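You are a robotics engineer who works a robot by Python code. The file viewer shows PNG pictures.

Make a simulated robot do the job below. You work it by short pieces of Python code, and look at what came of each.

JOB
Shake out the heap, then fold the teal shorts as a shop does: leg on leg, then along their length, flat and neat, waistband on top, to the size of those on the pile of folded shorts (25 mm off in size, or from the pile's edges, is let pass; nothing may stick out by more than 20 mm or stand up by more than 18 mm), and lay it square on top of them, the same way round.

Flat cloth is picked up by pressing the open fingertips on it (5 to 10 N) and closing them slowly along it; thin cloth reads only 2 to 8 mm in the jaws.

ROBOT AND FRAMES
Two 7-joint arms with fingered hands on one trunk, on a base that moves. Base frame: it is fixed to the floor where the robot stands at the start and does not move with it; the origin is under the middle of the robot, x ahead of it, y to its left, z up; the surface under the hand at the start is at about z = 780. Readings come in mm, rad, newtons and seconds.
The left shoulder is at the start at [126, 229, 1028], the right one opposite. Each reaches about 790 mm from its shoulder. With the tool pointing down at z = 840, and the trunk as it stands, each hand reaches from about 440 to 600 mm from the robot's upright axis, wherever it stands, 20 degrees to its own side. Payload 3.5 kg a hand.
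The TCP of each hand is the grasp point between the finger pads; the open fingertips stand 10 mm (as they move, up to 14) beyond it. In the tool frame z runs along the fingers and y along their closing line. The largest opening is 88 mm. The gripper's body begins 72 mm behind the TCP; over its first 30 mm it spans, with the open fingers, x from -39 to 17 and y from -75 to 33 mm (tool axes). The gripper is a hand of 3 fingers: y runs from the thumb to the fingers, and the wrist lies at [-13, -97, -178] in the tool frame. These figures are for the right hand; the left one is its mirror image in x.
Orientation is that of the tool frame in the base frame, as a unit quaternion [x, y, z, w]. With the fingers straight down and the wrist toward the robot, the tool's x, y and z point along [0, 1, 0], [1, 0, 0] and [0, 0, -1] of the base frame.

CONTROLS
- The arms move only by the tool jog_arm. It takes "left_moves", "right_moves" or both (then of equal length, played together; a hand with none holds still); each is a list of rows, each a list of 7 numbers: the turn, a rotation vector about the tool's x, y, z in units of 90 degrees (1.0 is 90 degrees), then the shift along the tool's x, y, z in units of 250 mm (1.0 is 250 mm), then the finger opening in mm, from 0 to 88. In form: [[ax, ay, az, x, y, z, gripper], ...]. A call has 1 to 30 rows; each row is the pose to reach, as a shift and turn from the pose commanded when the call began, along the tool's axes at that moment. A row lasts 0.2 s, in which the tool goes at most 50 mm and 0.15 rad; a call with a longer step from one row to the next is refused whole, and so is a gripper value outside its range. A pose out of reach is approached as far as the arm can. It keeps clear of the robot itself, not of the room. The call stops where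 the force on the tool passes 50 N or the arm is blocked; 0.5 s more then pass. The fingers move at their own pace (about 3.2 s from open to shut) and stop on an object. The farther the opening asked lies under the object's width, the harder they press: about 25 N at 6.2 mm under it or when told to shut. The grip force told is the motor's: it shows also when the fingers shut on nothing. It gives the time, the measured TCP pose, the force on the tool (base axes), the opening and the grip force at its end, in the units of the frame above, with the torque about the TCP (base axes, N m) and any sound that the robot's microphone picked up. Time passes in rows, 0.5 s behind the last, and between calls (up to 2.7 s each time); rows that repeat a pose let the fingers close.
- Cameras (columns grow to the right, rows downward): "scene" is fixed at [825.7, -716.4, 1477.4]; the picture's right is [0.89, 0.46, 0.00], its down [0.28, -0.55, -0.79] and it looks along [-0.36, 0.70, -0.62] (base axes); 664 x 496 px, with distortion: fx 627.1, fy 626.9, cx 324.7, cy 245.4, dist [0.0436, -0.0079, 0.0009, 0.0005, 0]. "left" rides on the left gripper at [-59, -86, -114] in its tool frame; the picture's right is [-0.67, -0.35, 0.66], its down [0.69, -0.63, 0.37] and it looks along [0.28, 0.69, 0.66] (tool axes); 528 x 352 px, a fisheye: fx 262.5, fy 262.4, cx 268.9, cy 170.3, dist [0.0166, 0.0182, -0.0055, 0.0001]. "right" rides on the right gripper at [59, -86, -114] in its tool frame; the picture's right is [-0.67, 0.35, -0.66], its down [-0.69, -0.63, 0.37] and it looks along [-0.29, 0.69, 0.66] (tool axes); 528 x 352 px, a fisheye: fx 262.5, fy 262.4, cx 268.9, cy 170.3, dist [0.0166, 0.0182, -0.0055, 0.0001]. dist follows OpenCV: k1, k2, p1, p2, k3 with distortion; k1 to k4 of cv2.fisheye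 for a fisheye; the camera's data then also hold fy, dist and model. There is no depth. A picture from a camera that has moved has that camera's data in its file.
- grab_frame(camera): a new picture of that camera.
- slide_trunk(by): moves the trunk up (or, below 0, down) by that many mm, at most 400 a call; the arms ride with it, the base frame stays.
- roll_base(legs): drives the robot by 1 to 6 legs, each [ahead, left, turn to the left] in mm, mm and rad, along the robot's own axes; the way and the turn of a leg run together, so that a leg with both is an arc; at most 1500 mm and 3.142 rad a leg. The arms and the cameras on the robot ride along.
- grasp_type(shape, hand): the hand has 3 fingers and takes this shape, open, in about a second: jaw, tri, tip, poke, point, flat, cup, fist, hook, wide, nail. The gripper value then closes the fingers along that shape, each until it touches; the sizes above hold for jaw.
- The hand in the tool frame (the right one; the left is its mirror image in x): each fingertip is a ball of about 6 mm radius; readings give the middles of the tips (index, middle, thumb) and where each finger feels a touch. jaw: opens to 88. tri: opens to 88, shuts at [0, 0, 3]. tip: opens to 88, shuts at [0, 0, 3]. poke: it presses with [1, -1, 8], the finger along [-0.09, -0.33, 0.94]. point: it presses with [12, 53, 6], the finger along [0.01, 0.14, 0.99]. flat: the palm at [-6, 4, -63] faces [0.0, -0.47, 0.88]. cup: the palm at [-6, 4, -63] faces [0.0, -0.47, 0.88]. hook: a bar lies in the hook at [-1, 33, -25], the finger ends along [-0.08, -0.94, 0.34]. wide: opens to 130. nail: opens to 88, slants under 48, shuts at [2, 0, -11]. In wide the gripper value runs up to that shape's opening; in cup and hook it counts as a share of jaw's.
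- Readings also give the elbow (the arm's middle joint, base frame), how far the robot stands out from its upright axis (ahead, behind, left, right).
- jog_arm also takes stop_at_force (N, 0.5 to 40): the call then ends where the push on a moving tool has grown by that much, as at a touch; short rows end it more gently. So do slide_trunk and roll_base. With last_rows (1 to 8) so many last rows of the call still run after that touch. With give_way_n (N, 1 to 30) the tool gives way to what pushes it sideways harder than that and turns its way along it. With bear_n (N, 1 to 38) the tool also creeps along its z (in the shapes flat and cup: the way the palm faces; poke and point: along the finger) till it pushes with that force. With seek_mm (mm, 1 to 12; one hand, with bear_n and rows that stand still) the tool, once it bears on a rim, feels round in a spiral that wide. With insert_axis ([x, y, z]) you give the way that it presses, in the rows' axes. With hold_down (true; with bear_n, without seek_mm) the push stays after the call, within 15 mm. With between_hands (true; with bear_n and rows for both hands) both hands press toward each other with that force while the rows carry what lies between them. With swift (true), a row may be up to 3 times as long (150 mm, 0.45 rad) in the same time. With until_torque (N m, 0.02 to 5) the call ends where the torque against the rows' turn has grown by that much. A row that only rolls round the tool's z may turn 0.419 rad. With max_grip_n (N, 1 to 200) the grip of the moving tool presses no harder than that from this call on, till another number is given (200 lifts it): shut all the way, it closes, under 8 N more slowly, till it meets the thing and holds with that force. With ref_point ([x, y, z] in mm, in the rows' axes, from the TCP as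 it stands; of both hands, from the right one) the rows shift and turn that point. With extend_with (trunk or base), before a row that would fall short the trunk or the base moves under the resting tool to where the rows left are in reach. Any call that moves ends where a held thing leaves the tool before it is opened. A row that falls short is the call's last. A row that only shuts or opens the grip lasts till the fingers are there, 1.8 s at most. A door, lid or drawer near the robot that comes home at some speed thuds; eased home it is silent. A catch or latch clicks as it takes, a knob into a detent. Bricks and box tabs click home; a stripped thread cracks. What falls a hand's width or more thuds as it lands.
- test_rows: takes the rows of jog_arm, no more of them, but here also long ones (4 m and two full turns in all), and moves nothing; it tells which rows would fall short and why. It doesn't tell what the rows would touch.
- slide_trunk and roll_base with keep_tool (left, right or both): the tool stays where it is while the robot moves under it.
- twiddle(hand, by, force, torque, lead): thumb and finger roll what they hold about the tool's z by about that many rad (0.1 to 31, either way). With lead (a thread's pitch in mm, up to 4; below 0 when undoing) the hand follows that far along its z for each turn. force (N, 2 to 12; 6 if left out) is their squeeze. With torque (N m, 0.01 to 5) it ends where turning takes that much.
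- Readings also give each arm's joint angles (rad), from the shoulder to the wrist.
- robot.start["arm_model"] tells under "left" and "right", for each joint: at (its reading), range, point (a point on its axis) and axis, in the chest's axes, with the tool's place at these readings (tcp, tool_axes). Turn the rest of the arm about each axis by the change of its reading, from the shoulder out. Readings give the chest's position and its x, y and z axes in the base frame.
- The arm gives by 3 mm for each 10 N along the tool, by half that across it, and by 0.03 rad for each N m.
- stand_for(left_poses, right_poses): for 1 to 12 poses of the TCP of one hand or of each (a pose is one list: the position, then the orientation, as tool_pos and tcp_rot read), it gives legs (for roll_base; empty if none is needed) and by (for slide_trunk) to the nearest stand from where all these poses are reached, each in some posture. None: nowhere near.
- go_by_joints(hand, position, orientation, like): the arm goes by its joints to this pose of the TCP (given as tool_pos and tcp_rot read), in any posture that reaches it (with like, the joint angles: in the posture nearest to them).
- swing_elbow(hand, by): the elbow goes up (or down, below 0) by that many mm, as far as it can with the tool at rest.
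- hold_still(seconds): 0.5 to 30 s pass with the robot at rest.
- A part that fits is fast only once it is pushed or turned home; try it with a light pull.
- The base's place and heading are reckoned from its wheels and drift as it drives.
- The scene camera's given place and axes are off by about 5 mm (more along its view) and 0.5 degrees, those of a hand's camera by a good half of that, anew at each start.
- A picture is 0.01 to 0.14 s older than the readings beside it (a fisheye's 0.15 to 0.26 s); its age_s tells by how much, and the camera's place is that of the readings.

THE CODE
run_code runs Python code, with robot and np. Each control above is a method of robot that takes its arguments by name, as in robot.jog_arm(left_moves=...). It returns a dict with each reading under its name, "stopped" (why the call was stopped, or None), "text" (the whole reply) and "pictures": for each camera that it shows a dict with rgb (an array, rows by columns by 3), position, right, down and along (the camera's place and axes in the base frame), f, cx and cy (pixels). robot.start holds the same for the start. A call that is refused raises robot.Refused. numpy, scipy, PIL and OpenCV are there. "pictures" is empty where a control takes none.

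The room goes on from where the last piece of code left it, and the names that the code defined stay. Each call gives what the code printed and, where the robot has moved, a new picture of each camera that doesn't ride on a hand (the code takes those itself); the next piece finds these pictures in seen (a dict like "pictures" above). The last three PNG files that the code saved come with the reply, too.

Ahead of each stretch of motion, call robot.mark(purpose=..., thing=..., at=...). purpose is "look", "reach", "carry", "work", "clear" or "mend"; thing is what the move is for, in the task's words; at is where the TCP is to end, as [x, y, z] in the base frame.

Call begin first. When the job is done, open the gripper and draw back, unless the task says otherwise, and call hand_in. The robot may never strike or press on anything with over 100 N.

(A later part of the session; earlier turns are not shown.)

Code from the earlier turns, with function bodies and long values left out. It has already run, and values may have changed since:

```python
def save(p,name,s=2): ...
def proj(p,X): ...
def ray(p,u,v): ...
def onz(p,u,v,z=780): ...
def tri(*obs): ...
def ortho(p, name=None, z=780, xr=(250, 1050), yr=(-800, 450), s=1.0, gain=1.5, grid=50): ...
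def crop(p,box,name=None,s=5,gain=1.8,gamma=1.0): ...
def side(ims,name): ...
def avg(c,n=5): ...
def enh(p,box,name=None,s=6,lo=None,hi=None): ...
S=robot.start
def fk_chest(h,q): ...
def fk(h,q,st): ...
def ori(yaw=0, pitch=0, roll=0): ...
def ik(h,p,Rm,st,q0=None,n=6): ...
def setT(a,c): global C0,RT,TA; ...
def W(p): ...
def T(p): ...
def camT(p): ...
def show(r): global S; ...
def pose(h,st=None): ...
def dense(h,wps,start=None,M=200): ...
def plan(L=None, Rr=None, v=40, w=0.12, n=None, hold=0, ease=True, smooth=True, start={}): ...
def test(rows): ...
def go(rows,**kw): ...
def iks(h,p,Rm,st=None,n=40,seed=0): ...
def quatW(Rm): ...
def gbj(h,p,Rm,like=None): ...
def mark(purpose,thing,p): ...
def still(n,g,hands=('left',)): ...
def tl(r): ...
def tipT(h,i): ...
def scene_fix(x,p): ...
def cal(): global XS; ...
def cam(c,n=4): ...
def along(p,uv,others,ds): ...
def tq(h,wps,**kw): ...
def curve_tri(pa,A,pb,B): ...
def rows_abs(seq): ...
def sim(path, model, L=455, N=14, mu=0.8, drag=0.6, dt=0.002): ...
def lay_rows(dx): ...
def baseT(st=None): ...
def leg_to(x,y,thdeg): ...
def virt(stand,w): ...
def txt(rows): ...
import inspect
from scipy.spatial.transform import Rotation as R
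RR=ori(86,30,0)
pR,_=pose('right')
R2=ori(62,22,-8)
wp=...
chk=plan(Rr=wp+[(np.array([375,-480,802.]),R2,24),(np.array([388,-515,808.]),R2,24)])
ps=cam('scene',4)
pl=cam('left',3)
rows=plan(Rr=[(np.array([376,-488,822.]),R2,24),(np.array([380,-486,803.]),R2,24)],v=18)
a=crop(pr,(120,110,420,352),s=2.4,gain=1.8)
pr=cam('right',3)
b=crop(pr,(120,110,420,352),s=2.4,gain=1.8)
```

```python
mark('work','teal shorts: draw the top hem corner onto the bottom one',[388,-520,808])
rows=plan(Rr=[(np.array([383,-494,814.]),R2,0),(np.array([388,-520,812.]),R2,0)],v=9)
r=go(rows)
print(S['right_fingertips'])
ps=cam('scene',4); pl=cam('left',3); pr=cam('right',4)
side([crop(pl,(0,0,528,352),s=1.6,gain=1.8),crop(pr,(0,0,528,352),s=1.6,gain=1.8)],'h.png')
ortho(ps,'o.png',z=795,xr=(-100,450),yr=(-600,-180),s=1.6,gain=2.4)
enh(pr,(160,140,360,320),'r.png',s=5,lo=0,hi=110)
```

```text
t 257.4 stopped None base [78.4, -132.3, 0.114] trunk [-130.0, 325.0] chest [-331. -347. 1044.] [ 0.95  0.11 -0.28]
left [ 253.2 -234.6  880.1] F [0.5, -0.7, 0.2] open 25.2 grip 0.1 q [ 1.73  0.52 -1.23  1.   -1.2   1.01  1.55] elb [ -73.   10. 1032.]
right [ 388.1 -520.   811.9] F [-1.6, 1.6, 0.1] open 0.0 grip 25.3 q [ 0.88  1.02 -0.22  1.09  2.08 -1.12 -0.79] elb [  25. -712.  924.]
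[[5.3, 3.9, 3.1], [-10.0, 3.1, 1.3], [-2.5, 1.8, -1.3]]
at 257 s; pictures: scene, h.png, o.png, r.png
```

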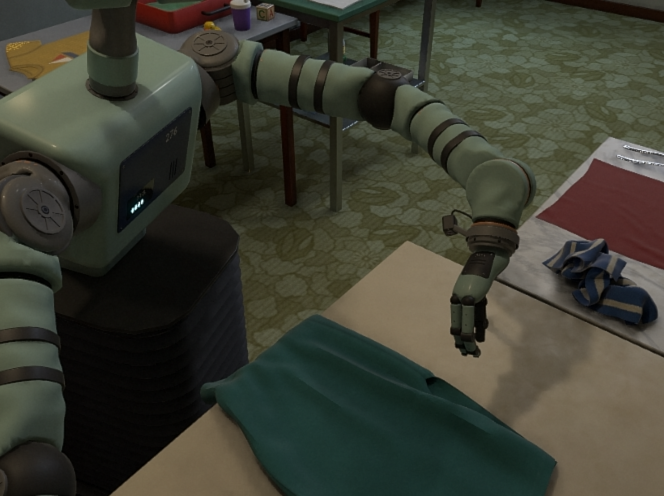

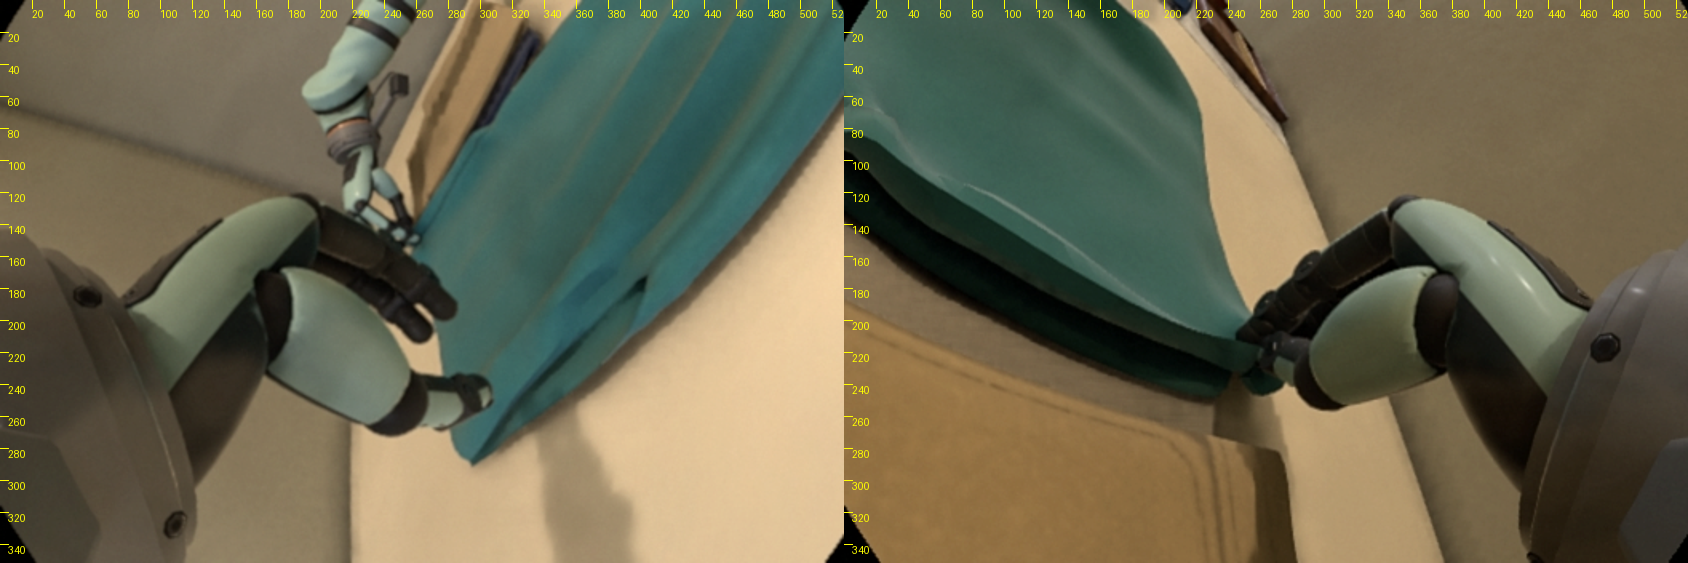

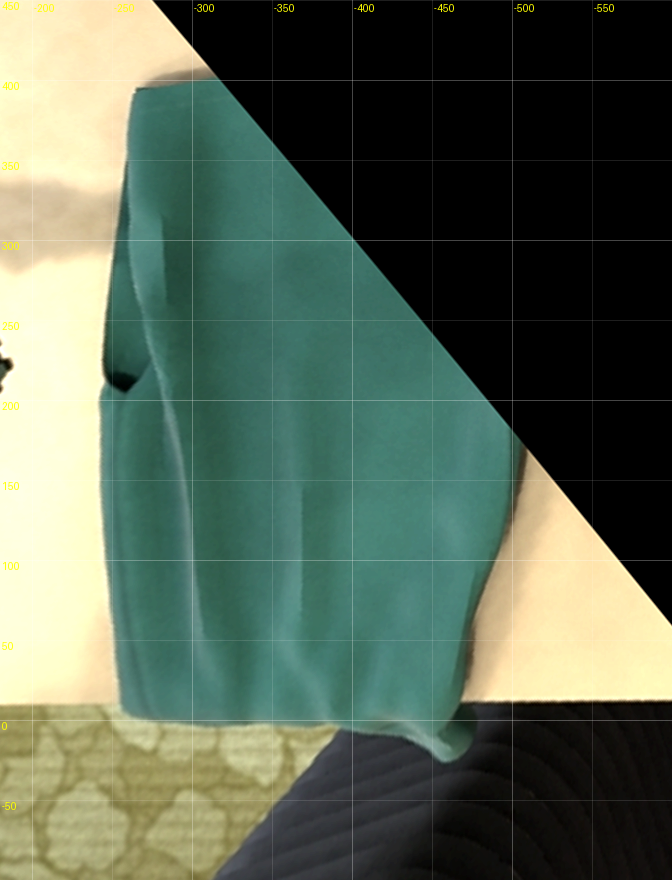

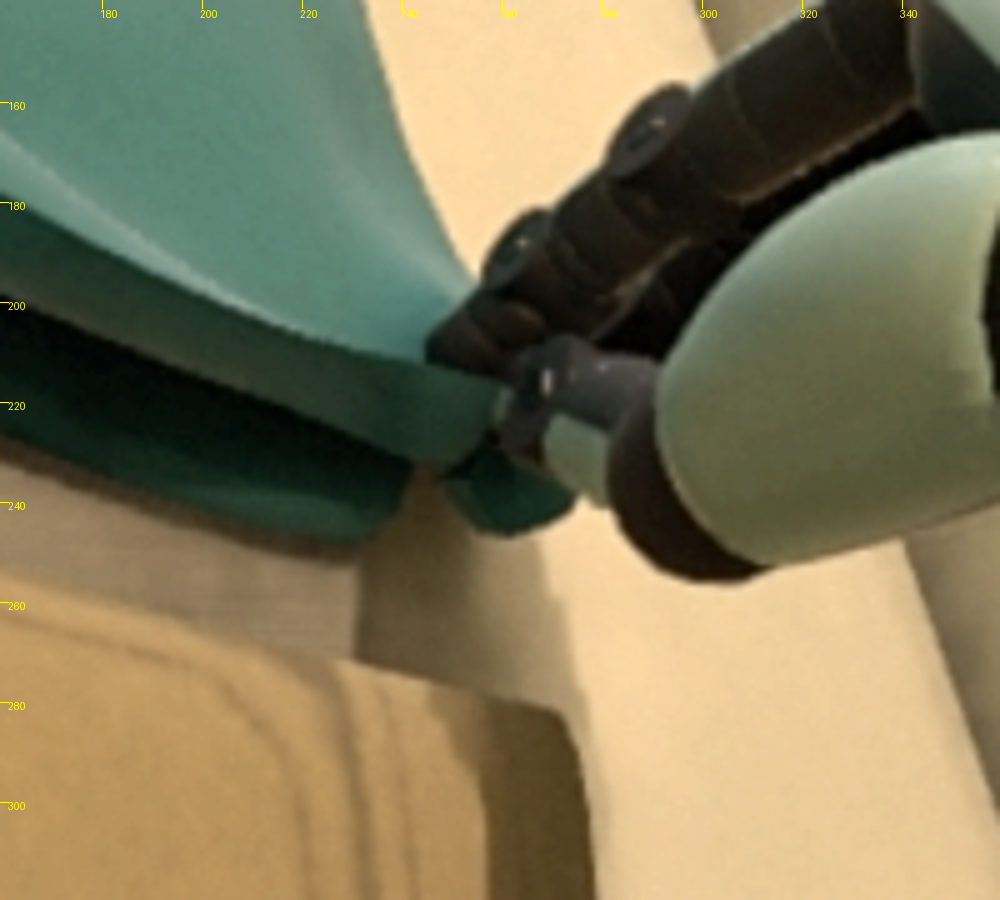

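```python
mark('clear','teal shorts hem corner',[330,-520,900])
pR,_=pose('right')
rows=rows_abs({'right':[(pR+np.array([-2,2,-2]),R2,22),(pR+np.array([0,0,4]),R2,24),(pR+np.array([0,-2,18]),R2,24),(pR+np.array([-10,-2,45]),R2,24),(pR+np.array([-32,0,72]),R2,24),(pR+np.array([-58,0,88]),R2,24)]})
r=go(rows)
ps=cam('scene',4); pl=cam('left',3); pr=cam('right',4)
side([crop(pl,(0,0,528,352),s=1.6,gain=1.8),crop(pr,(0,0,528,352),s=1.6,gain=1.8)],'h.png')
ortho(ps,'o.png',z=795,xr=(-100,450),yr=(-600,-180),s=1.6,gain=2.4)
ortho(pr,'o2.png',z=792,xr=(100,460),yr=(-620,-200),s=2.2,gain=2.0)
```

```text
t 259.0 stopped None base [78.4, -132.3, 0.114] trunk [-130.0, 325.0] chest [-331. -347. 1043.] [ 0.95  0.11 -0.28]
left [ 253.1 -234.6  880. ] F [0.0, -0.7, 0.7] open 25.2 grip 0.1 q [ 1.73  0.52 -1.23  0.99 -1.2   1.01  1.55] elb [ -72.   10. 1032.]
right [ 329.5 -519.4  900.6] F [-0.2, 0.3, -0.6] open 26.3 grip 0.1 q [ 0.74  1.3  -0.17  1.51  2.11 -1.05 -0.48] elb [  -8. -773.  972.]
at 259 s; pictures: scene, h.png, o.png, o2.png
```

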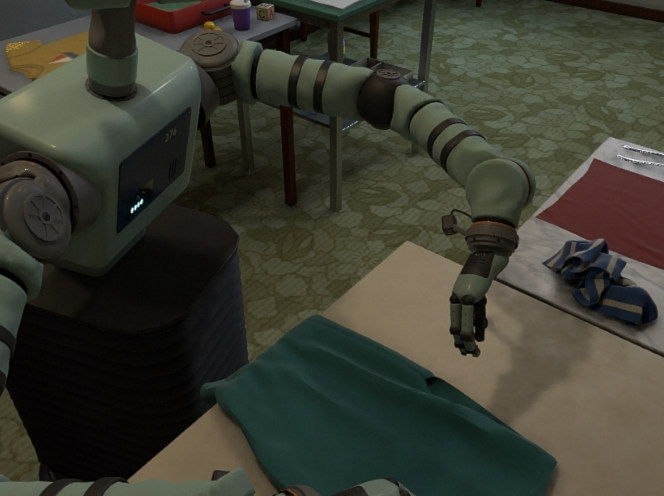

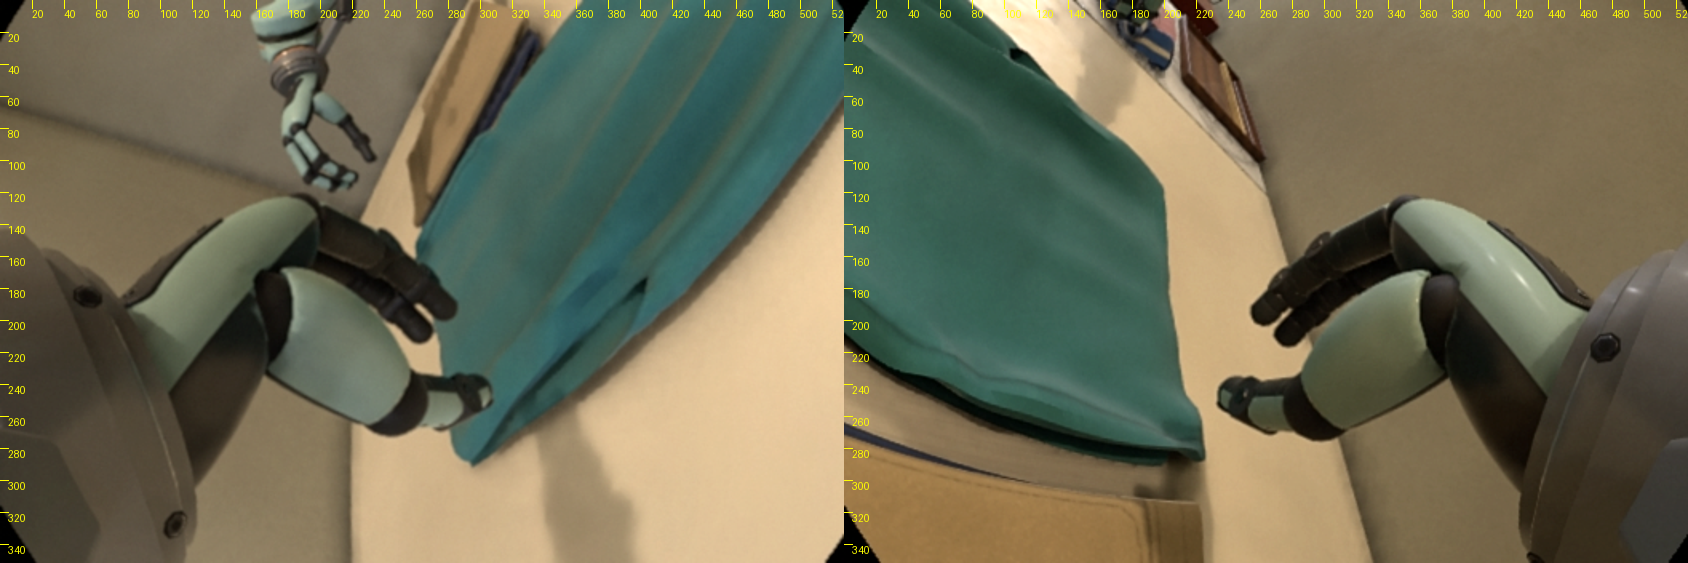

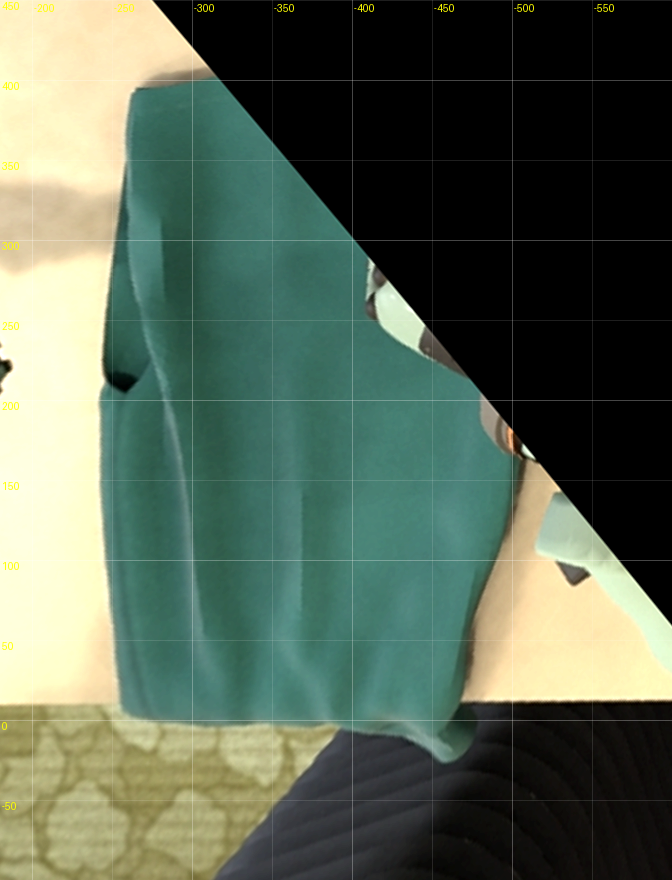

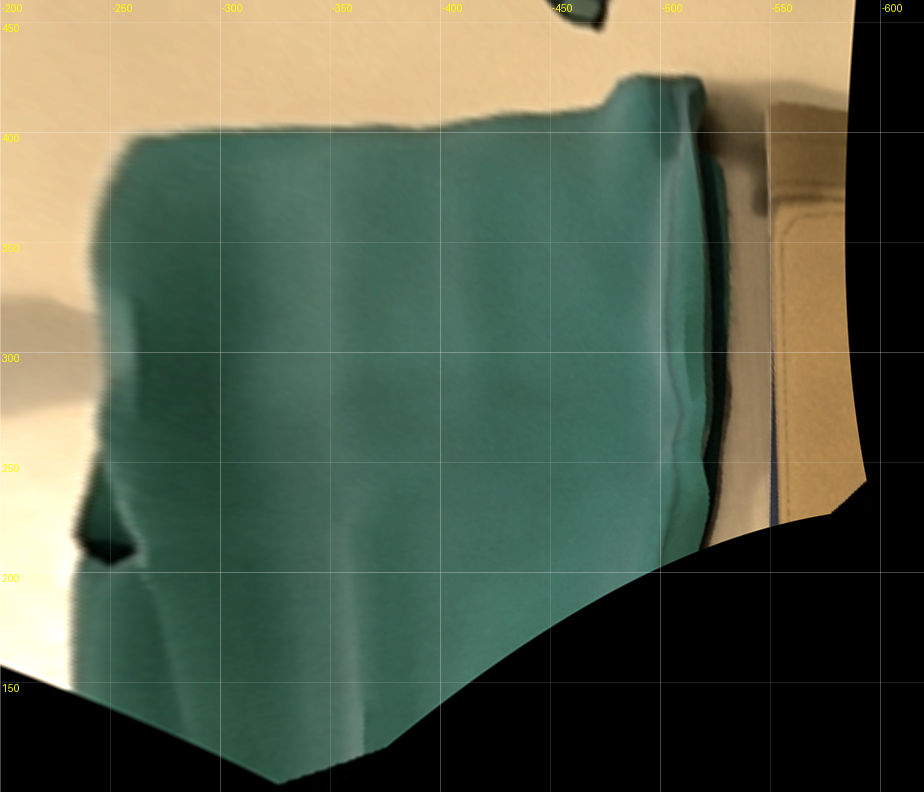

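```python
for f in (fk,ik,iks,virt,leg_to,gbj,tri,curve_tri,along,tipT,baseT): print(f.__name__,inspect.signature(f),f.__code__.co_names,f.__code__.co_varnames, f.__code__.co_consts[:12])
am=robot.start['arm_model']
for h in am:
    print(h,{k:(v if k!='joints' else None) for k,v in am[h].items()} if isinstance(am[h],dict) else am[h])
    try:
        for j in am[h]['joints']: print(j)
    except Exception as e: print(e)
```

```text
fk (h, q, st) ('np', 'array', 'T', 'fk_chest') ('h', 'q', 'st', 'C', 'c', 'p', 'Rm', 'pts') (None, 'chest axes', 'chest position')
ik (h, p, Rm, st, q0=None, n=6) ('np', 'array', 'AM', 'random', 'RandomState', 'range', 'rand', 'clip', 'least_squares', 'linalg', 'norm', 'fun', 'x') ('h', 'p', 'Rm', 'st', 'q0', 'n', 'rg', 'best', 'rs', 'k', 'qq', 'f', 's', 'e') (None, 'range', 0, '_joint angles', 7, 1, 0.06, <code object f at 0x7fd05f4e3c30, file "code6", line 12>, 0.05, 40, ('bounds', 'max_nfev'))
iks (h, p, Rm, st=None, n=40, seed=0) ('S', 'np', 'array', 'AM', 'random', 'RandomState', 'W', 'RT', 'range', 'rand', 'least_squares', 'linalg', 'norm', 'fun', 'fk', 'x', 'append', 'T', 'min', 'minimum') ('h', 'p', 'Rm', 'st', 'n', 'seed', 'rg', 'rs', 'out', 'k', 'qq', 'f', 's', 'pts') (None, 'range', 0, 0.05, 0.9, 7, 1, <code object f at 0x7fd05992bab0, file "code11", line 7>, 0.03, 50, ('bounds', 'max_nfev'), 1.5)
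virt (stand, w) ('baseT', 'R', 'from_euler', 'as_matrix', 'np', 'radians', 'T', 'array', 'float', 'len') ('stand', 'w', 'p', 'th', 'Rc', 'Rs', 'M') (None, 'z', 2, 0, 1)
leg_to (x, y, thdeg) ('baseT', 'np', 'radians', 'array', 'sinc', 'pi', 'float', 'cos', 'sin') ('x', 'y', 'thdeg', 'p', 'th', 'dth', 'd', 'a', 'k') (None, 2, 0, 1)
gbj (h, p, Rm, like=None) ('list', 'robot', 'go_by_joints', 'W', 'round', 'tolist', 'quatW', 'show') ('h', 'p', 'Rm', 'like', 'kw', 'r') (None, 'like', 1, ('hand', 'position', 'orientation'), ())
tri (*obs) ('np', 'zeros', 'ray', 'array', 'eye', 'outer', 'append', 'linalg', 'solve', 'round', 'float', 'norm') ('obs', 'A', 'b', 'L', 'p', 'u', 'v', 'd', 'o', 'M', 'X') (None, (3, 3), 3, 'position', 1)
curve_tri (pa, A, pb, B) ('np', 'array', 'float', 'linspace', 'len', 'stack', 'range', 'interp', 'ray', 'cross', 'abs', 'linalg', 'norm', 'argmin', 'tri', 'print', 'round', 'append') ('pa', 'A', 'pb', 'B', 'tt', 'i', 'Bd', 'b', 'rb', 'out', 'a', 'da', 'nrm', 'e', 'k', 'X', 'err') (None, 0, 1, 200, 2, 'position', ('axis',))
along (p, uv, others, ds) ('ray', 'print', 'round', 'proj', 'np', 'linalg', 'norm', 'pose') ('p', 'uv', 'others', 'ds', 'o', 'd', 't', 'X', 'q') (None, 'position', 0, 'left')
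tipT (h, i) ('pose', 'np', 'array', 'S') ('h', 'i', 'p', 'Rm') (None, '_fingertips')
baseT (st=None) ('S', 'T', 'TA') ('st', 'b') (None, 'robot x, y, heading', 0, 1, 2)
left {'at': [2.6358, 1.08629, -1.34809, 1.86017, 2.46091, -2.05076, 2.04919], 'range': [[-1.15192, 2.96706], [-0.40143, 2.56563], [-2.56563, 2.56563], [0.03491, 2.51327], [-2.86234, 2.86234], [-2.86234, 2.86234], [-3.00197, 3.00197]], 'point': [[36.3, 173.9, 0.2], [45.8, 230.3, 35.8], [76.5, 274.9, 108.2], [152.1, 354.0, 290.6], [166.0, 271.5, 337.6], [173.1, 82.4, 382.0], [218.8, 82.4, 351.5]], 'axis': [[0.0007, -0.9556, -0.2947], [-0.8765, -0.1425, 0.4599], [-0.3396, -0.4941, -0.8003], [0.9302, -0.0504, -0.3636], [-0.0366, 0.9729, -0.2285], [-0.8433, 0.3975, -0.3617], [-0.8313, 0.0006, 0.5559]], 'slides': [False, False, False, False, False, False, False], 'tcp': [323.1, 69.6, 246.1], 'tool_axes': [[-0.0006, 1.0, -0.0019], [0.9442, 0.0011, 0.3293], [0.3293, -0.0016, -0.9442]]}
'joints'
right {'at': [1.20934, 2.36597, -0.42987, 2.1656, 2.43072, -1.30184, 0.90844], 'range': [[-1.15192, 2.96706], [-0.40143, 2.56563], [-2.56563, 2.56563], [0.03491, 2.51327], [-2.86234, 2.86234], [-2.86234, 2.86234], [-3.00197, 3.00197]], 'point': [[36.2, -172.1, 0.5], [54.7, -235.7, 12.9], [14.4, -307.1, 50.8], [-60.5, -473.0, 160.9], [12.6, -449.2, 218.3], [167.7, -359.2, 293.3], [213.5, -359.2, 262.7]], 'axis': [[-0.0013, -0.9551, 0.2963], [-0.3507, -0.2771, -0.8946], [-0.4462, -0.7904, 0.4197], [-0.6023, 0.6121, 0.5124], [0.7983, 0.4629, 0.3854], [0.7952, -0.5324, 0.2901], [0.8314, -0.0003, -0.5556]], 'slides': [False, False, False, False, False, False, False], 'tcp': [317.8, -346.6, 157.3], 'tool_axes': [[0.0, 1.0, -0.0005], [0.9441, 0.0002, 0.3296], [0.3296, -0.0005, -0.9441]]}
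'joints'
at 259 s; pictures: none, as the robot has not moved
```

```python
def Ry(d): return R.from_euler('y',d,degrees=True).as_matrix()
def vst(stand,chest_dx=58,chest_z=1044,bow=16.1):
    th=np.radians(stand[2]); 
    Rz=R.from_euler('z',th).as_matrix()
    c=np.array([stand[0],stand[1],0])+Rz@np.array([chest_dx,0,chest_z])
    C=RT@Rz@Ry(bow)
    st=dict(S); st['chest position']=W(c).tolist(); st['chest axes']=C.T.tolist()
    return st
st=vst((-389.2,-362.9,18.63)); print(np.round(st['chest position']),np.round(st['chest axes'],3),S['chest position'],S['chest axes'])
RL0=ori(-20,58,0); RR0=ori(20,58,0)
print(np.round(Ry(90)@RL0,2))
def chk(stand,h,p,Rm,**kw):
    o=iks(h,np.array(p,float),Rm,st=vst(stand,**kw),n=14)
    return o
for stand in ((-560,-350,0),):
    for h,p,Rm in (('left',(-28,-275,790),RL0),('right',(-28,-425,790),RR0)):
        o=chk(stand,h,p,Rm); print(h,len(o)); 
        for x in o[:6]: print('  ',x)
```

```text
[ 136. -126. 1044.] [[ 0.955  0.109 -0.277]
 [-0.114  0.994  0.   ]
 [ 0.276  0.032  0.961]] [138.3, -128.8, 1043.4] [[0.954, 0.111, -0.2786], [-0.1152, 0.9933, 0.0015], [0.277, 0.0307, 0.9604]]
[[ 0.    0.85 -0.53]
 [ 0.94 -0.18 -0.29]
 [-0.34 -0.5  -0.8 ]]
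left 5
   (array([ 0.8080619 ,  0.8738633 , -1.18325747,  2.09383574, -0.63450678, -1.20713352,  2.10417421]), array([-293.2829418 ,   76.25811253,  858.20454362]), np.float64(0.419434262810785))
   (array([ 0.10742806, -0.12802275, -0.1746145 ,  2.05892478,  0.67593461, -0.37948343, -0.60949619]), array([-490.17819866, -153.89316137,  735.57195861]), np.float64(0.27340725278104705))
   (array([ 0.15335435,  0.06742625, -0.29155155,  2.06210025,  0.09618232, -0.30328954,  0.07444253]), array([-475.47198804,  -99.39061685,  731.34512677]), np.float64(0.45116975300262885))
   (array([ 1.14179176,  0.93200392, -1.57418528,  2.09819486, -0.46013547, -1.52266199,  2.4192016 ]), array([-235.034658  ,   67.38793698,  919.39450798]), np.float64(0.41507513687458264))
   (array([ 0.1000018 , -0.17186425, -0.14877018,  2.05839402,  0.76495935, -0.41083583, -0.71442809]), array([-492.20601705, -166.05333745,  737.86196151]), np.float64(0.2295657545534952))
right 4
   (array([ 0.73390422,  0.84768593, -1.09573023,  2.09229948, -0.670324  , -1.1285013 ,  2.03406582]), array([-308.7211184 , -773.71023416,  845.37123683]), np.float64(0.42097052401395896))
   (array([ 0.10686514, -0.12563494, -0.17197622,  2.05897537,  0.68604422, -0.37885927, -0.61507489]), array([-490.41053253, -545.71478278,  735.87602866]), np.float64(0.2757950582904447))
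   (array([ 0.15347813,  0.07419823, -0.29133579,  2.06217046,  0.09072445, -0.30021733,  0.08627681]), array([-475.42726081, -601.45326808,  731.92730061]), np.float64(0.4510995412800183))
   (array([ 0.14498371,  0.0439131 , -0.27282491,  2.06158235,  0.19651337, -0.3027133 , -0.04053541]), array([-478.32237482, -593.0348873 ,  731.8465496 ]), np.float64(0.44534309562099883))
at 259 s; pictures: none, as the robot has not moved
```

```python
for bx in (-560,-500,-460,-420,-380):
    for ang in (75,90,105):
        o=chk((bx,-350,0),'left',(190,-275,820),Ry(ang)@RL0)
        o=sorted(o,key=lambda t:-t[2])
        print(bx,ang,len(o),[ (np.round(t[0],2).tolist(),np.round(t[1]).tolist(),round(float(t[2]),2)) for t in o[:2]])
```

```text
-560 75 0 []
-560 90 0 []
-560 105 0 []
-500 75 7 [([1.35, 0.37, -0.33, 0.99, 1.35, -1.74, 0.97], [-105.0, -90.0, 929.0], 0.77), ([1.57, -0.21, 1.06, 0.99, 0.15, -1.9, 0.39], [-125.0, -239.0, 949.0], 0.19)]
-500 90 3 [([1.73, 0.17, 0.71, 0.19, 0.45, -1.76, 0.64], [-83.0, -156.0, 1028.0], 0.16), ([1.71, 0.21, 0.22, 0.19, 0.93, -1.75, 0.68], [-83.0, -156.0, 1028.0], 0.16)]
-500 105 0 []
-460 75 7 [([1.2, 0.29, -0.15, 1.27, 1.29, -1.99, 1.11], [-88.0, -95.0, 883.0], 0.69), ([1.19, 0.14, 0.06, 1.26, 1.14, -2.11, 1.04], [-95.0, -132.0, 873.0], 0.54)]
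-460 90 8 [([1.47, -0.08, 0.69, 0.91, 0.7, -2.31, 0.89], [-76.0, -202.0, 934.0], 0.33), ([1.69, -0.21, 1.31, 0.91, 0.02, -2.13, 0.54], [-79.0, -245.0, 976.0], 0.19)]
-460 105 0 []
-420 75 4 [([1.34, 0.78, -0.85, 1.52, 1.63, -1.49, 1.32], [-43.0, 13.0, 960.0], 0.99), ([1.08, 0.19, -0.04, 1.49, 1.29, -2.22, 1.23], [-74.0, -111.0, 847.0], 0.59)]
-420 90 3 [([1.82, 0.81, -1.62, 1.23, -1.46, 1.18, -2.76], [-16.0, -20.0, 1075.0], 0.24), ([1.36, -0.2, 0.68, 1.22, 0.85, -2.61, 1.06], [-63.0, -227.0, 900.0], 0.2)]
-420 105 4 [([1.54, -0.1, 0.88, 0.83, 0.8, -2.67, 1.18], [-33.0, -210.0, 949.0], 0.19), ([2.08, 0.48, -2.44, 0.83, -0.46, 1.37, 2.96], [-5.0, -120.0, 1108.0], 0.04)]
-380 75 8 [([1.3, 0.85, -0.87, 1.72, 1.62, -1.5, 1.45], [-14.0, 36.0, 960.0], 0.8), ([1.68, 1.0, -1.44, 1.73, -1.99, 1.05, -2.3], [-3.0, 40.0, 1060.0], 0.7)]
-380 90 8 [([1.7, 0.91, -1.43, 1.48, -1.71, 1.25, -2.59], [11.0, 15.0, 1055.0], 0.41), ([1.46, 0.82, -1.03, 1.46, -2.07, 1.56, -2.69], [6.0, 14.0, 992.0], 0.31)]
-380 105 7 [([1.78, 0.78, -1.58, 1.18, -1.42, 1.45, -2.86], [26.0, -25.0, 1062.0], 0.14), ([1.56, 0.73, -1.15, 1.17, -1.87, 1.72, -2.88], [22.0, -20.0, 1006.0], 0.12)]
at 259 s; pictures: none, as the robot has not moved
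```

```python
def tv(stand,L=None,Rr=None):
    d={}
    if L: d['left']=[virt(stand,w) for w in L]
    if Rr: d['right']=[virt(stand,w) for w in Rr]
    rows=rows_abs(d)
    r=robot.test_rows(**rows)
    return r['text'].split('\n')[0]
def P3(*a): return np.array(a,float)
for bx in (-540,-510,-490):
  for p0 in (50,60):
    RL0=ori(-20,p0,0); RR0=ori(20,p0,0)
    path=[((40,900),p0-30),((-60,870),p0-10),((-85,790),p0),((-28,790),p0),((-50,880),p0-10),((-100,1000),p0-25),((-90,1040),20),((20,1010),5),((120,930),-8),((190,820),-17)]
    L=[(P3(x,-275,z),Ry(p0-pt)@RL0,30) for (x,z),pt in path]
    Rr=[(P3(x,-425,z),Ry(p0-pt)@RR0,30) for (x,z),pt in path]
    print(bx,p0,tv((bx,-350,0),L,Rr)[:500])
```

```text
-540 50 left hand would fall short: row 2, 6, 7, 8 (row 2: joint 4 at its end (1 is at the shoulder); short by 9.0 mm and 0.035 rad; another posture of the arm reaches the last pose; with extend_with the robot looks for a place from which the rows are in reach)
-540 60 left hand would fall short: row 6, 7, 8 (row 6: joint 4 at its end (1 is at the shoulder); short by 125.0 mm and 0.262 rad; another posture of the arm reaches the last pose; with extend_with the robot looks for a place from which the rows are in reach)
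-510 50 left hand would fall short: row 2, 3, 5, 6, 7, 8, 9 (row 2: joint 4 at its end (1 is at the shoulder); short by 47.0 mm and 0.157 rad; another posture of the arm reaches the last pose; with extend_with the robot looks for a place from which the rows are in reach)
-510 60 left hand would fall short: row 2, 5, 6, 7, 8, 9, 10 (row 2: joint 4 at its end (1 is at the shoulder); short by 44.0 mm and 0.157 rad; another posture of the arm reaches the last pose; with extend_with the robot looks for a place from which the rows are in reach)
-490 50 left hand would fall short: row 2, 3, 4, 5, 6, 7, 8, 9 (row 2: joint 4, 7 at its end (1 is at the shoulder); short by 60.0 mm and 0.209 rad; another posture of the arm reaches the last pose; with extend_with the robot looks for a place from which the rows are in reach)
-490 60 left hand would fall short: row 2, 3, 5, 6, 7, 8, 9, 10 (row 2: joint 4 at its end (1 is at the shoulder); short by 67.0 mm and 0.227 rad; another posture of the arm reaches the last pose; with extend_with the robot looks for a place from which the rows are in reach)
at 259 s; pictures: scene
```

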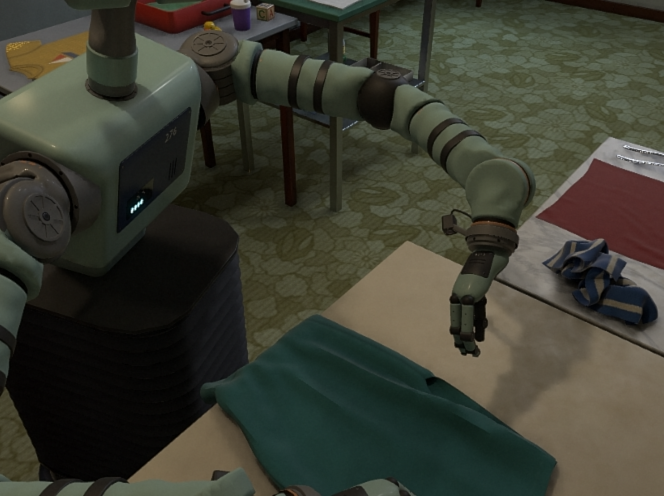

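```python
p0=58
RL0=ori(-20,p0,0); RR0=ori(20,p0,0)
path=[((-60,870),p0-15),((-95,800),p0),((-28,790),p0),((-50,880),p0-10),((-100,1000),p0-25),((-120,1020),25)]
L=[(P3(x,-275,z),Ry(p0-pt)@RL0,30) for (x,z),pt in path]
Rr=[(P3(x,-425,z),Ry(p0-pt)@RR0,30) for (x,z),pt in path]
for bx in (-600,-630,-650):
    dx=bx+470
    path2=[((110,940),0),((190,820),-17)]
    L2=[(P3(x+dx,-275,z),Ry(p0-pt)@RL0,30) for (x,z),pt in path2]
    R2_=[(P3(x+dx,-425,z),Ry(p0-pt)@RR0,30) for (x,z),pt in path2]
    print(bx,tv((bx,-350,0),L+L2,Rr+R2_)[:500])
print(leg_to(-630,-350,0))
```

```text
-600 every row is in reach
-630 every row is in reach
-650 every row is in reach
[-236.60298917220442, 51.9833728617154, -0.3251848394913139]
at 259 s; pictures: scene
```

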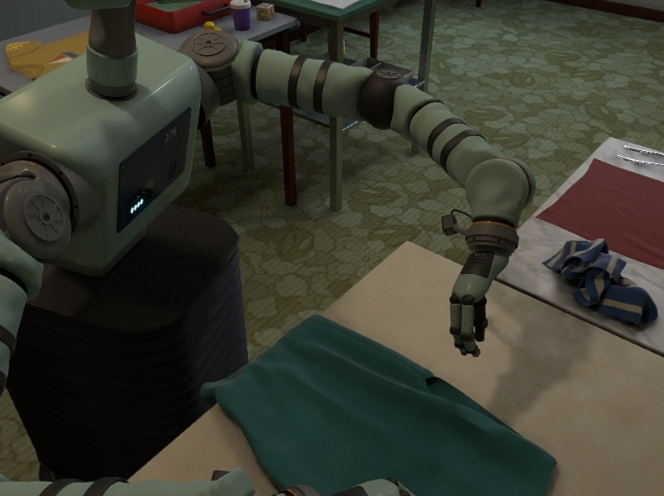

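```python
ps=cam('scene',2)
for uv in ((297,20),(40,95),(418,153),(335,208),(290,205),(250,170)):
    print(uv,[np.round(onz(ps,uv[0],uv[1],z)) for z in (0,600,750)])
```

```text
(297, 20) [array([-2546.,  2483.,     0.]), array([-1320.,  1159.,   600.]), array([-1014.,   828.,   750.])]
(40, 95) [array([-2835.,   693.,     0.]), array([-1492.,    96.,   600.]), array([-1156.,   -53.,   750.])]
(418, 153) [array([-865., 1459.,    0.]), array([-322.,  551.,  600.]), array([-186.,  324.,  750.])]
(335, 208) [array([-882.,  869.,    0.]), array([-332.,  201.,  600.]), array([-194.,   34.,  750.])]
(290, 205) [array([-1041.,   768.,     0.]), array([-427.,  141.,  600.]), array([-273.,  -16.,  750.])]
(250, 170) [array([-1371.,   861.,     0.]), array([-622.,  196.,  600.]), array([-435.,   30.,  750.])]
at 259 s; pictures: none, as the robot has not moved
```

```python
mark('reach','teal shorts waistband',[-30,-425,790])
r=robot.roll_base(legs=[leg_to(-615,-352,0)]); show(r)
print(baseT())
pL,_=pose('left'); pR,_=pose('right')
L=[(P3(-45,-350,885),ori(-55,25,8),50),(P3(-100,-270,850),ori(-22,45,0),60)]
Rr=[(P3(-70,-600,890),ori(35,32,-4),50),(P3(-105,-455,850),ori(22,45,0),60)]
rows=plan(L=L,Rr=Rr,v=40,w=0.13)
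t=test(rows)['text']
```

```text
t 261.3 stopped None base [-143.3, -71.1, -0.21] trunk [-129.0, 325.0] chest [-558. -354. 1043.] [ 0.94 -0.2  -0.28]
left [  32.5 -434.3  879.6] F [0.1, -0.9, 1.4] open 25.2 grip 0.1 q [ 1.73  0.52 -1.23  0.99 -1.2   1.01  1.54] elb [-199.  -99. 1031.]
right [  13.5 -728.5  899.9] F [-0.1, 0.5, 0.3] open 26.3 grip 0.1 q [ 0.73  1.29 -0.17  1.52  2.11 -1.04 -0.48] elb [-388. -861.  971.]
(array([-618.7702723 , -349.57209573]), np.float64(0.0011848394913138716))
13 rows: left hand would fall short: row 9, 10, 11, 12, 13 (row 9: joint 5, 7 at its end (1 is at the shoulder); short by 14.0 mm and 0.105 rad; another posture of the arm reaches the last pose; with extend_with the robot looks for a place from which the rows are in reach)
left fingertips at the last pose, as now bent (base frame): [[391.0, -115.0, 860.0], [399.0, -103.0, 861.0], [371.0, -95.0, 833.0]]
right fingertips at the last pose, as now bent (base frame): [[350.0, -274.0, 861.0], [352.0, -288.0, 861.0], [324.0, -284.0, 835.0]]
at 261 s; pictures: scene
```

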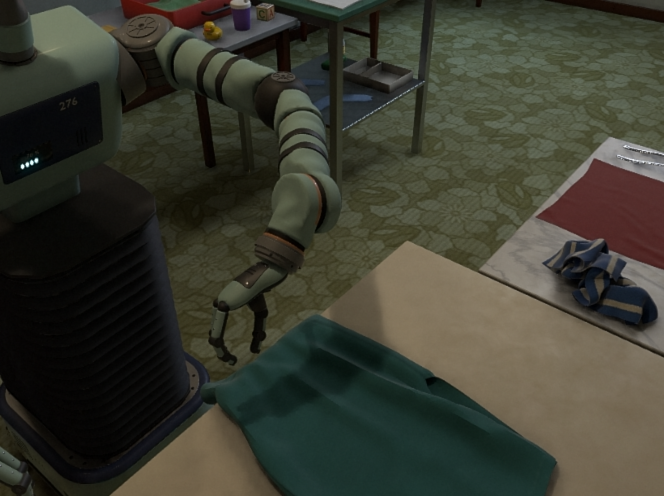

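```python
pl=cam('left',4); pr=cam('right',4)
side([crop(pl,(0,0,528,352),s=1.6,gain=1.8),crop(pr,(0,0,528,352),s=1.6,gain=1.8)],'h.png')
for h,p_,R_ in (('left',P3(-100,-270,850),ori(-22,45,0)),('left',P3(-28,-275,790),RL0),('right',P3(-105,-455,850),ori(22,45,0))):
    o=iks(h,p_,R_,n=30); print(h,p_)
    for t in sorted(o,key=lambda t:t[1][2]): print('  ',np.round(t[0],2),np.round(t[1]),round(float(t[2]),2))
```

```text
left [-100. -270.  850.]
   [ 0.3   0.09 -0.24  2.34  0.36 -1.05  0.3 ] [-486.  -99.  732.] 0.17
   [ 0.31  0.14 -0.27  2.34  0.34 -1.04  0.36] [-482.  -86.  734.] 0.17
   [ 0.32  0.19 -0.29  2.34  0.32 -1.04  0.43] [-477.  -73.  736.] 0.17
   [ 0.25 -0.19 -0.12  2.34  0.5  -1.1  -0.06] [-507. -179.  738.] 0.18
   [ 0.33  0.22 -0.3   2.34  0.3  -1.04  0.48] [-473.  -63.  738.] 0.17
   [ 0.24 -0.23 -0.11  2.34  0.52 -1.11 -0.1 ] [-509. -189.  740.] 0.17
   [ 0.37  0.33 -0.36  2.35  0.24 -1.04  0.64] [-459.  -33.  747.] 0.17
   [ 0.23 -0.35 -0.05  2.34  0.57 -1.14 -0.24] [-513. -222.  751.] 0.05
   [ 0.44  0.5  -0.46  2.35  0.16 -1.06  0.88] [-435.    8.  768.] 0.16
   [ 0.47  0.57 -0.5   2.35  0.13 -1.07  0.99] [-425.   24.  779.] 0.16
   [ 0.48  0.58 -0.51  2.35  2.69  1.07 -2.71] [-423.   26.  781.] 0.16
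   [ 0.58  0.73 -0.64  2.36  2.6   1.12 -2.5 ] [-396.   58.  813.] 0.16
   [ 0.6   0.76 -0.66  2.36  2.59  1.13 -2.46] [-391.   62.  819.] 0.15
   [ 0.6   0.76 -0.66  2.36  0.06 -1.13  1.3 ] [-391.   63.  820.] 0.15
   [ 0.61  0.77 -0.68  2.36  0.05 -1.14  1.32] [-388.   65.  824.] 0.15
   [ 1.15  1.09 -1.29  2.38 -0.01 -1.37  2.03] [-305.   96.  955.] 0.13
   [ 1.87  1.01 -2.11  2.37  2.22  1.68 -1.44] [-241.   33. 1090.] 0.14
   [ 1.93  0.98 -2.18  2.37  0.12 -1.71  2.79] [-236.   21. 1103.] 0.14
   [ 1.97  0.95 -2.23  2.37  2.21  1.73 -1.36] [-233.   13. 1111.] 0.14
left [ -28. -275.  790.]
   [ 0.32  0.03 -0.19  1.89  0.34 -0.31 -0.15] [-481. -116.  733.] 0.43
   [ 0.33  0.07 -0.21  1.9   0.23 -0.3  -0.01] [-478. -106.  733.] 0.47
   [ 0.33  0.09 -0.23  1.9   0.14 -0.29  0.09] [-476. -100.  734.] 0.49
   [ 0.33  0.1  -0.24  1.9   0.13 -0.29  0.11] [-476.  -98.  734.] 0.5
   [ 0.33  0.1  -0.24  1.9   0.11 -0.29  0.14] [-475.  -97.  734.] 0.5
   [ 0.3  -0.32  0.08  1.89  0.99 -0.55 -0.96] [-495. -211.  747.] 0.08
   [ 0.3  -0.35  0.1   1.89 -2.42  0.58  1.84] [-495. -219.  750.] 0.05
   [ 0.3  -0.35  0.1   1.89  1.02 -0.58 -1.  ] [-495. -219.  751.] 0.05
   [ 0.3  -0.37  0.12  1.89  1.03 -0.6  -1.03] [-495. -225.  753.] 0.03
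   [ 0.44  0.39 -0.48  1.9  -0.61 -0.44  1.2 ] [-439.  -22.  755.] 0.61
   [ 0.68  0.71 -0.85  1.92 -0.71 -0.82  1.85] [-372.   45.  817.] 0.6
   [ 0.72  0.75 -0.91  1.92 -0.71 -0.87  1.92] [-363.   50.  828.] 0.6
   [ 0.75  0.77 -0.95  1.92  1.96  0.91 -1.66] [-356.   53.  835.] 0.59
   [ 1.23  0.92 -1.57  1.93  1.9   1.38 -1.44] [-275.   53.  935.] 0.58
   [ 1.42  0.9  -1.8   1.93  1.89  1.54 -1.38] [-250.   36.  970.] 0.59
right [-105. -455.  850.]
   [ 0.26  0.11 -0.19  2.38  0.44 -1.05  0.25] [-495. -615.  732.] 0.14
   [ 0.27  0.12 -0.19  2.38  0.43 -1.05  0.27] [-494. -619.  732.] 0.14
   [ 0.27  0.12 -0.19  2.38  0.43 -1.05  0.27] [-494. -619.  732.] 0.14
   [ 0.22 -0.28 -0.02  2.37  0.63 -1.16 -0.2 ] [-514. -506.  743.] 0.12
   [ 0.33  0.38 -0.31  2.38  0.29 -1.02  0.62] [-469. -688.  749.] 0.13
   [ 0.22 -0.36  0.02  2.37  0.66 -1.19 -0.28] [-515. -486.  750.] 0.05
   [ 0.33  0.4  -0.32  2.38  0.28 -1.02  0.65] [-466. -693.  751.] 0.13
   [ 0.35  0.45 -0.35  2.38  0.25 -1.02  0.72] [-460. -706.  757.] 0.13
   [ 0.39  0.54 -0.4   2.38  0.2  -1.02  0.85] [-448. -728.  770.] 0.13
   [ 0.4   0.57 -0.42  2.38  0.19 -1.03  0.91] [-443. -737.  776.] 0.13
   [ 0.44  0.66 -0.48  2.39  0.14 -1.04  1.04] [-430. -756.  792.] 0.13
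   [ 0.52  0.79 -0.58  2.39  0.08 -1.08  1.24] [-410. -780.  818.] 0.12
   [ 0.59  0.87 -0.67  2.4   0.04 -1.11  1.38] [-394. -795.  840.] 0.12
   [ 0.74  1.01 -0.85  2.4   2.49  1.18 -2.15] [-366. -813.  883.] 0.11
   [ 0.94  1.12 -1.08  2.41  2.41  1.26 -1.97] [-338. -820.  929.] 0.1
   [ 1.17  1.18 -1.34  2.42 -0.05 -1.35  2.09] [-313. -817.  973.] 0.1
   [ 1.29  1.19 -1.49  2.42  2.3   1.4  -1.74] [-301. -812.  995.] 0.09
   [ 1.94  1.04 -2.23  2.41  2.17  1.69 -1.38] [-245. -744. 1106.] 0.11
at 261 s; pictures: h.png
```

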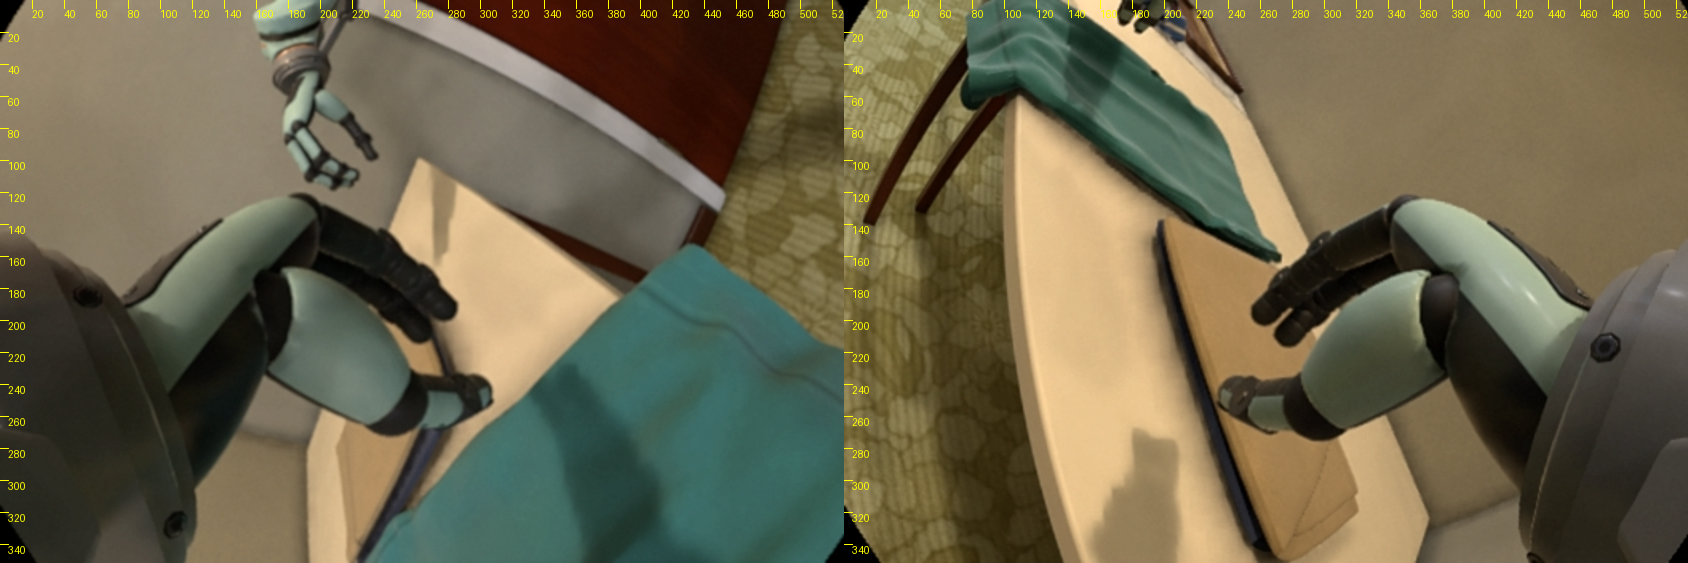

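```python
q0=np.array(S['left_joint angles'])
for tgt,Rt in ((P3(-85,-270,865),ori(-22,45,0)),):
    for like in ([0.6,0.76,-0.66,2.25,0.06,-1.1,1.3],[0.45,0.5,-0.46,2.25,0.16,-1.0,0.88],[0.9,0.9,-1.0,2.25,0.0,-1.2,1.7]):
        res=ik('left',W(tgt),RT@Rt,S,q0=np.array(like),n=1)
        q1=res[0] if isinstance(res,tuple) else res
        if np.ndim(q1)==0: q1=res[1]
        print(np.round(q1,2))
        print([np.round(T(fk('left',q0+(q1-q0)*t,S)[0])).tolist() for t in np.linspace(0,1,7)])
```

```text
[ 0.65  0.75 -0.62  2.33  0.13 -1.13  1.26]
[[30.0, -433.0, 883.0], [8.0, -466.0, 885.0], [-5.0, -467.0, 902.0], [-10.0, -438.0, 914.0], [-19.0, -389.0, 911.0], [-42.0, -330.0, 892.0], [-84.0, -270.0, 864.0]]
[ 0.5   0.5  -0.43  2.32  0.23 -1.09  0.88]
[[30.0, -433.0, 883.0], [-5.0, -484.0, 886.0], [-22.0, -494.0, 910.0], [-24.0, -464.0, 928.0], [-25.0, -407.0, 924.0], [-43.0, -339.0, 899.0], [-84.0, -270.0, 864.0]]
[ 0.87  0.97 -0.9   2.33  0.05 -1.19  1.65]
[[30.0, -433.0, 883.0], [19.0, -450.0, 886.0], [10.0, -445.0, 897.0], [0.0, -419.0, 904.0], [-14.0, -376.0, 901.0], [-40.0, -325.0, 884.0], [-82.0, -270.0, 862.0]]
at 261 s; pictures: none, as the robot has not moved
```

```python
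mark('reach','teal shorts waistband',[-30,-275,790])
gbj('left',P3(-85,-270,860),ori(-22,45,0),like=[0.65,0.75,-0.62,2.3,0.13,-1.13,1.26])
Rr=[(P3(-55,-600,885),ori(40,32,-4),40),(P3(-88,-478,835),ori(25,50,0),45)]
rows=plan(Rr=Rr,v=40,w=0.13)
t=test(rows)['text']
if 'short' not in t:
    mark('reach','teal shorts waistband corner',[-30,-450,790])
    go(rows)
ps=cam('scene',4); pl=cam('left',4); pr=cam('right',4)
crop(pl,(0,0,528,352),'l.png',s=2.4,gain=1.8); crop(pr,(0,0,528,352),'r.png',s=2.4,gain=1.8)
```

```text
t 264.3 stopped None base [-143.1, -71.1, -0.21] trunk [-129.0, 325.0] chest [-559. -354. 1043.] [ 0.94 -0.2  -0.28]
left [ -85.5 -270.2  860.2] F [1.1, -2.4, 1.8] open 25.2 grip 0.1 q [ 0.78  0.9  -0.8   2.35  0.09 -1.19  1.52] elb [-354.   83.  867.]
right [  13.  -728.1  900.5] F [-0.6, -0.5, -0.6] open 26.3 grip 0.0 q [ 0.73  1.29 -0.17  1.51  2.11 -1.05 -0.49] elb [-387. -861.  971.]
10 rows: every row is in reach
right fingertips at the last pose, as now bent (base frame): [[361.0, -300.0, 846.0], [364.0, -314.0, 846.0], [338.0, -310.0, 818.0]]
t 267.4 stopped None base [-143.1, -71.1, -0.21] trunk [-129.0, 325.0] chest [-559. -353. 1043.] [ 0.94 -0.2  -0.28]
left [ -85.5 -269.5  860.1] F [1.3, -3.4, 1.5] open 25.2 grip 0.0 q [ 0.78  0.9  -0.8   2.35  0.09 -1.19  1.52] elb [-354.   83.  867.]
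right [ -87.3 -478.3  834.1] F [-0.2, 0.3, -0.5] open 44.3 grip 0.0 q [ 0.27  0.45 -0.24  2.28  0.36 -0.69  0.44] elb [-486. -712.  757.]
at 267 s; pictures: scene, l.png, r.png
```

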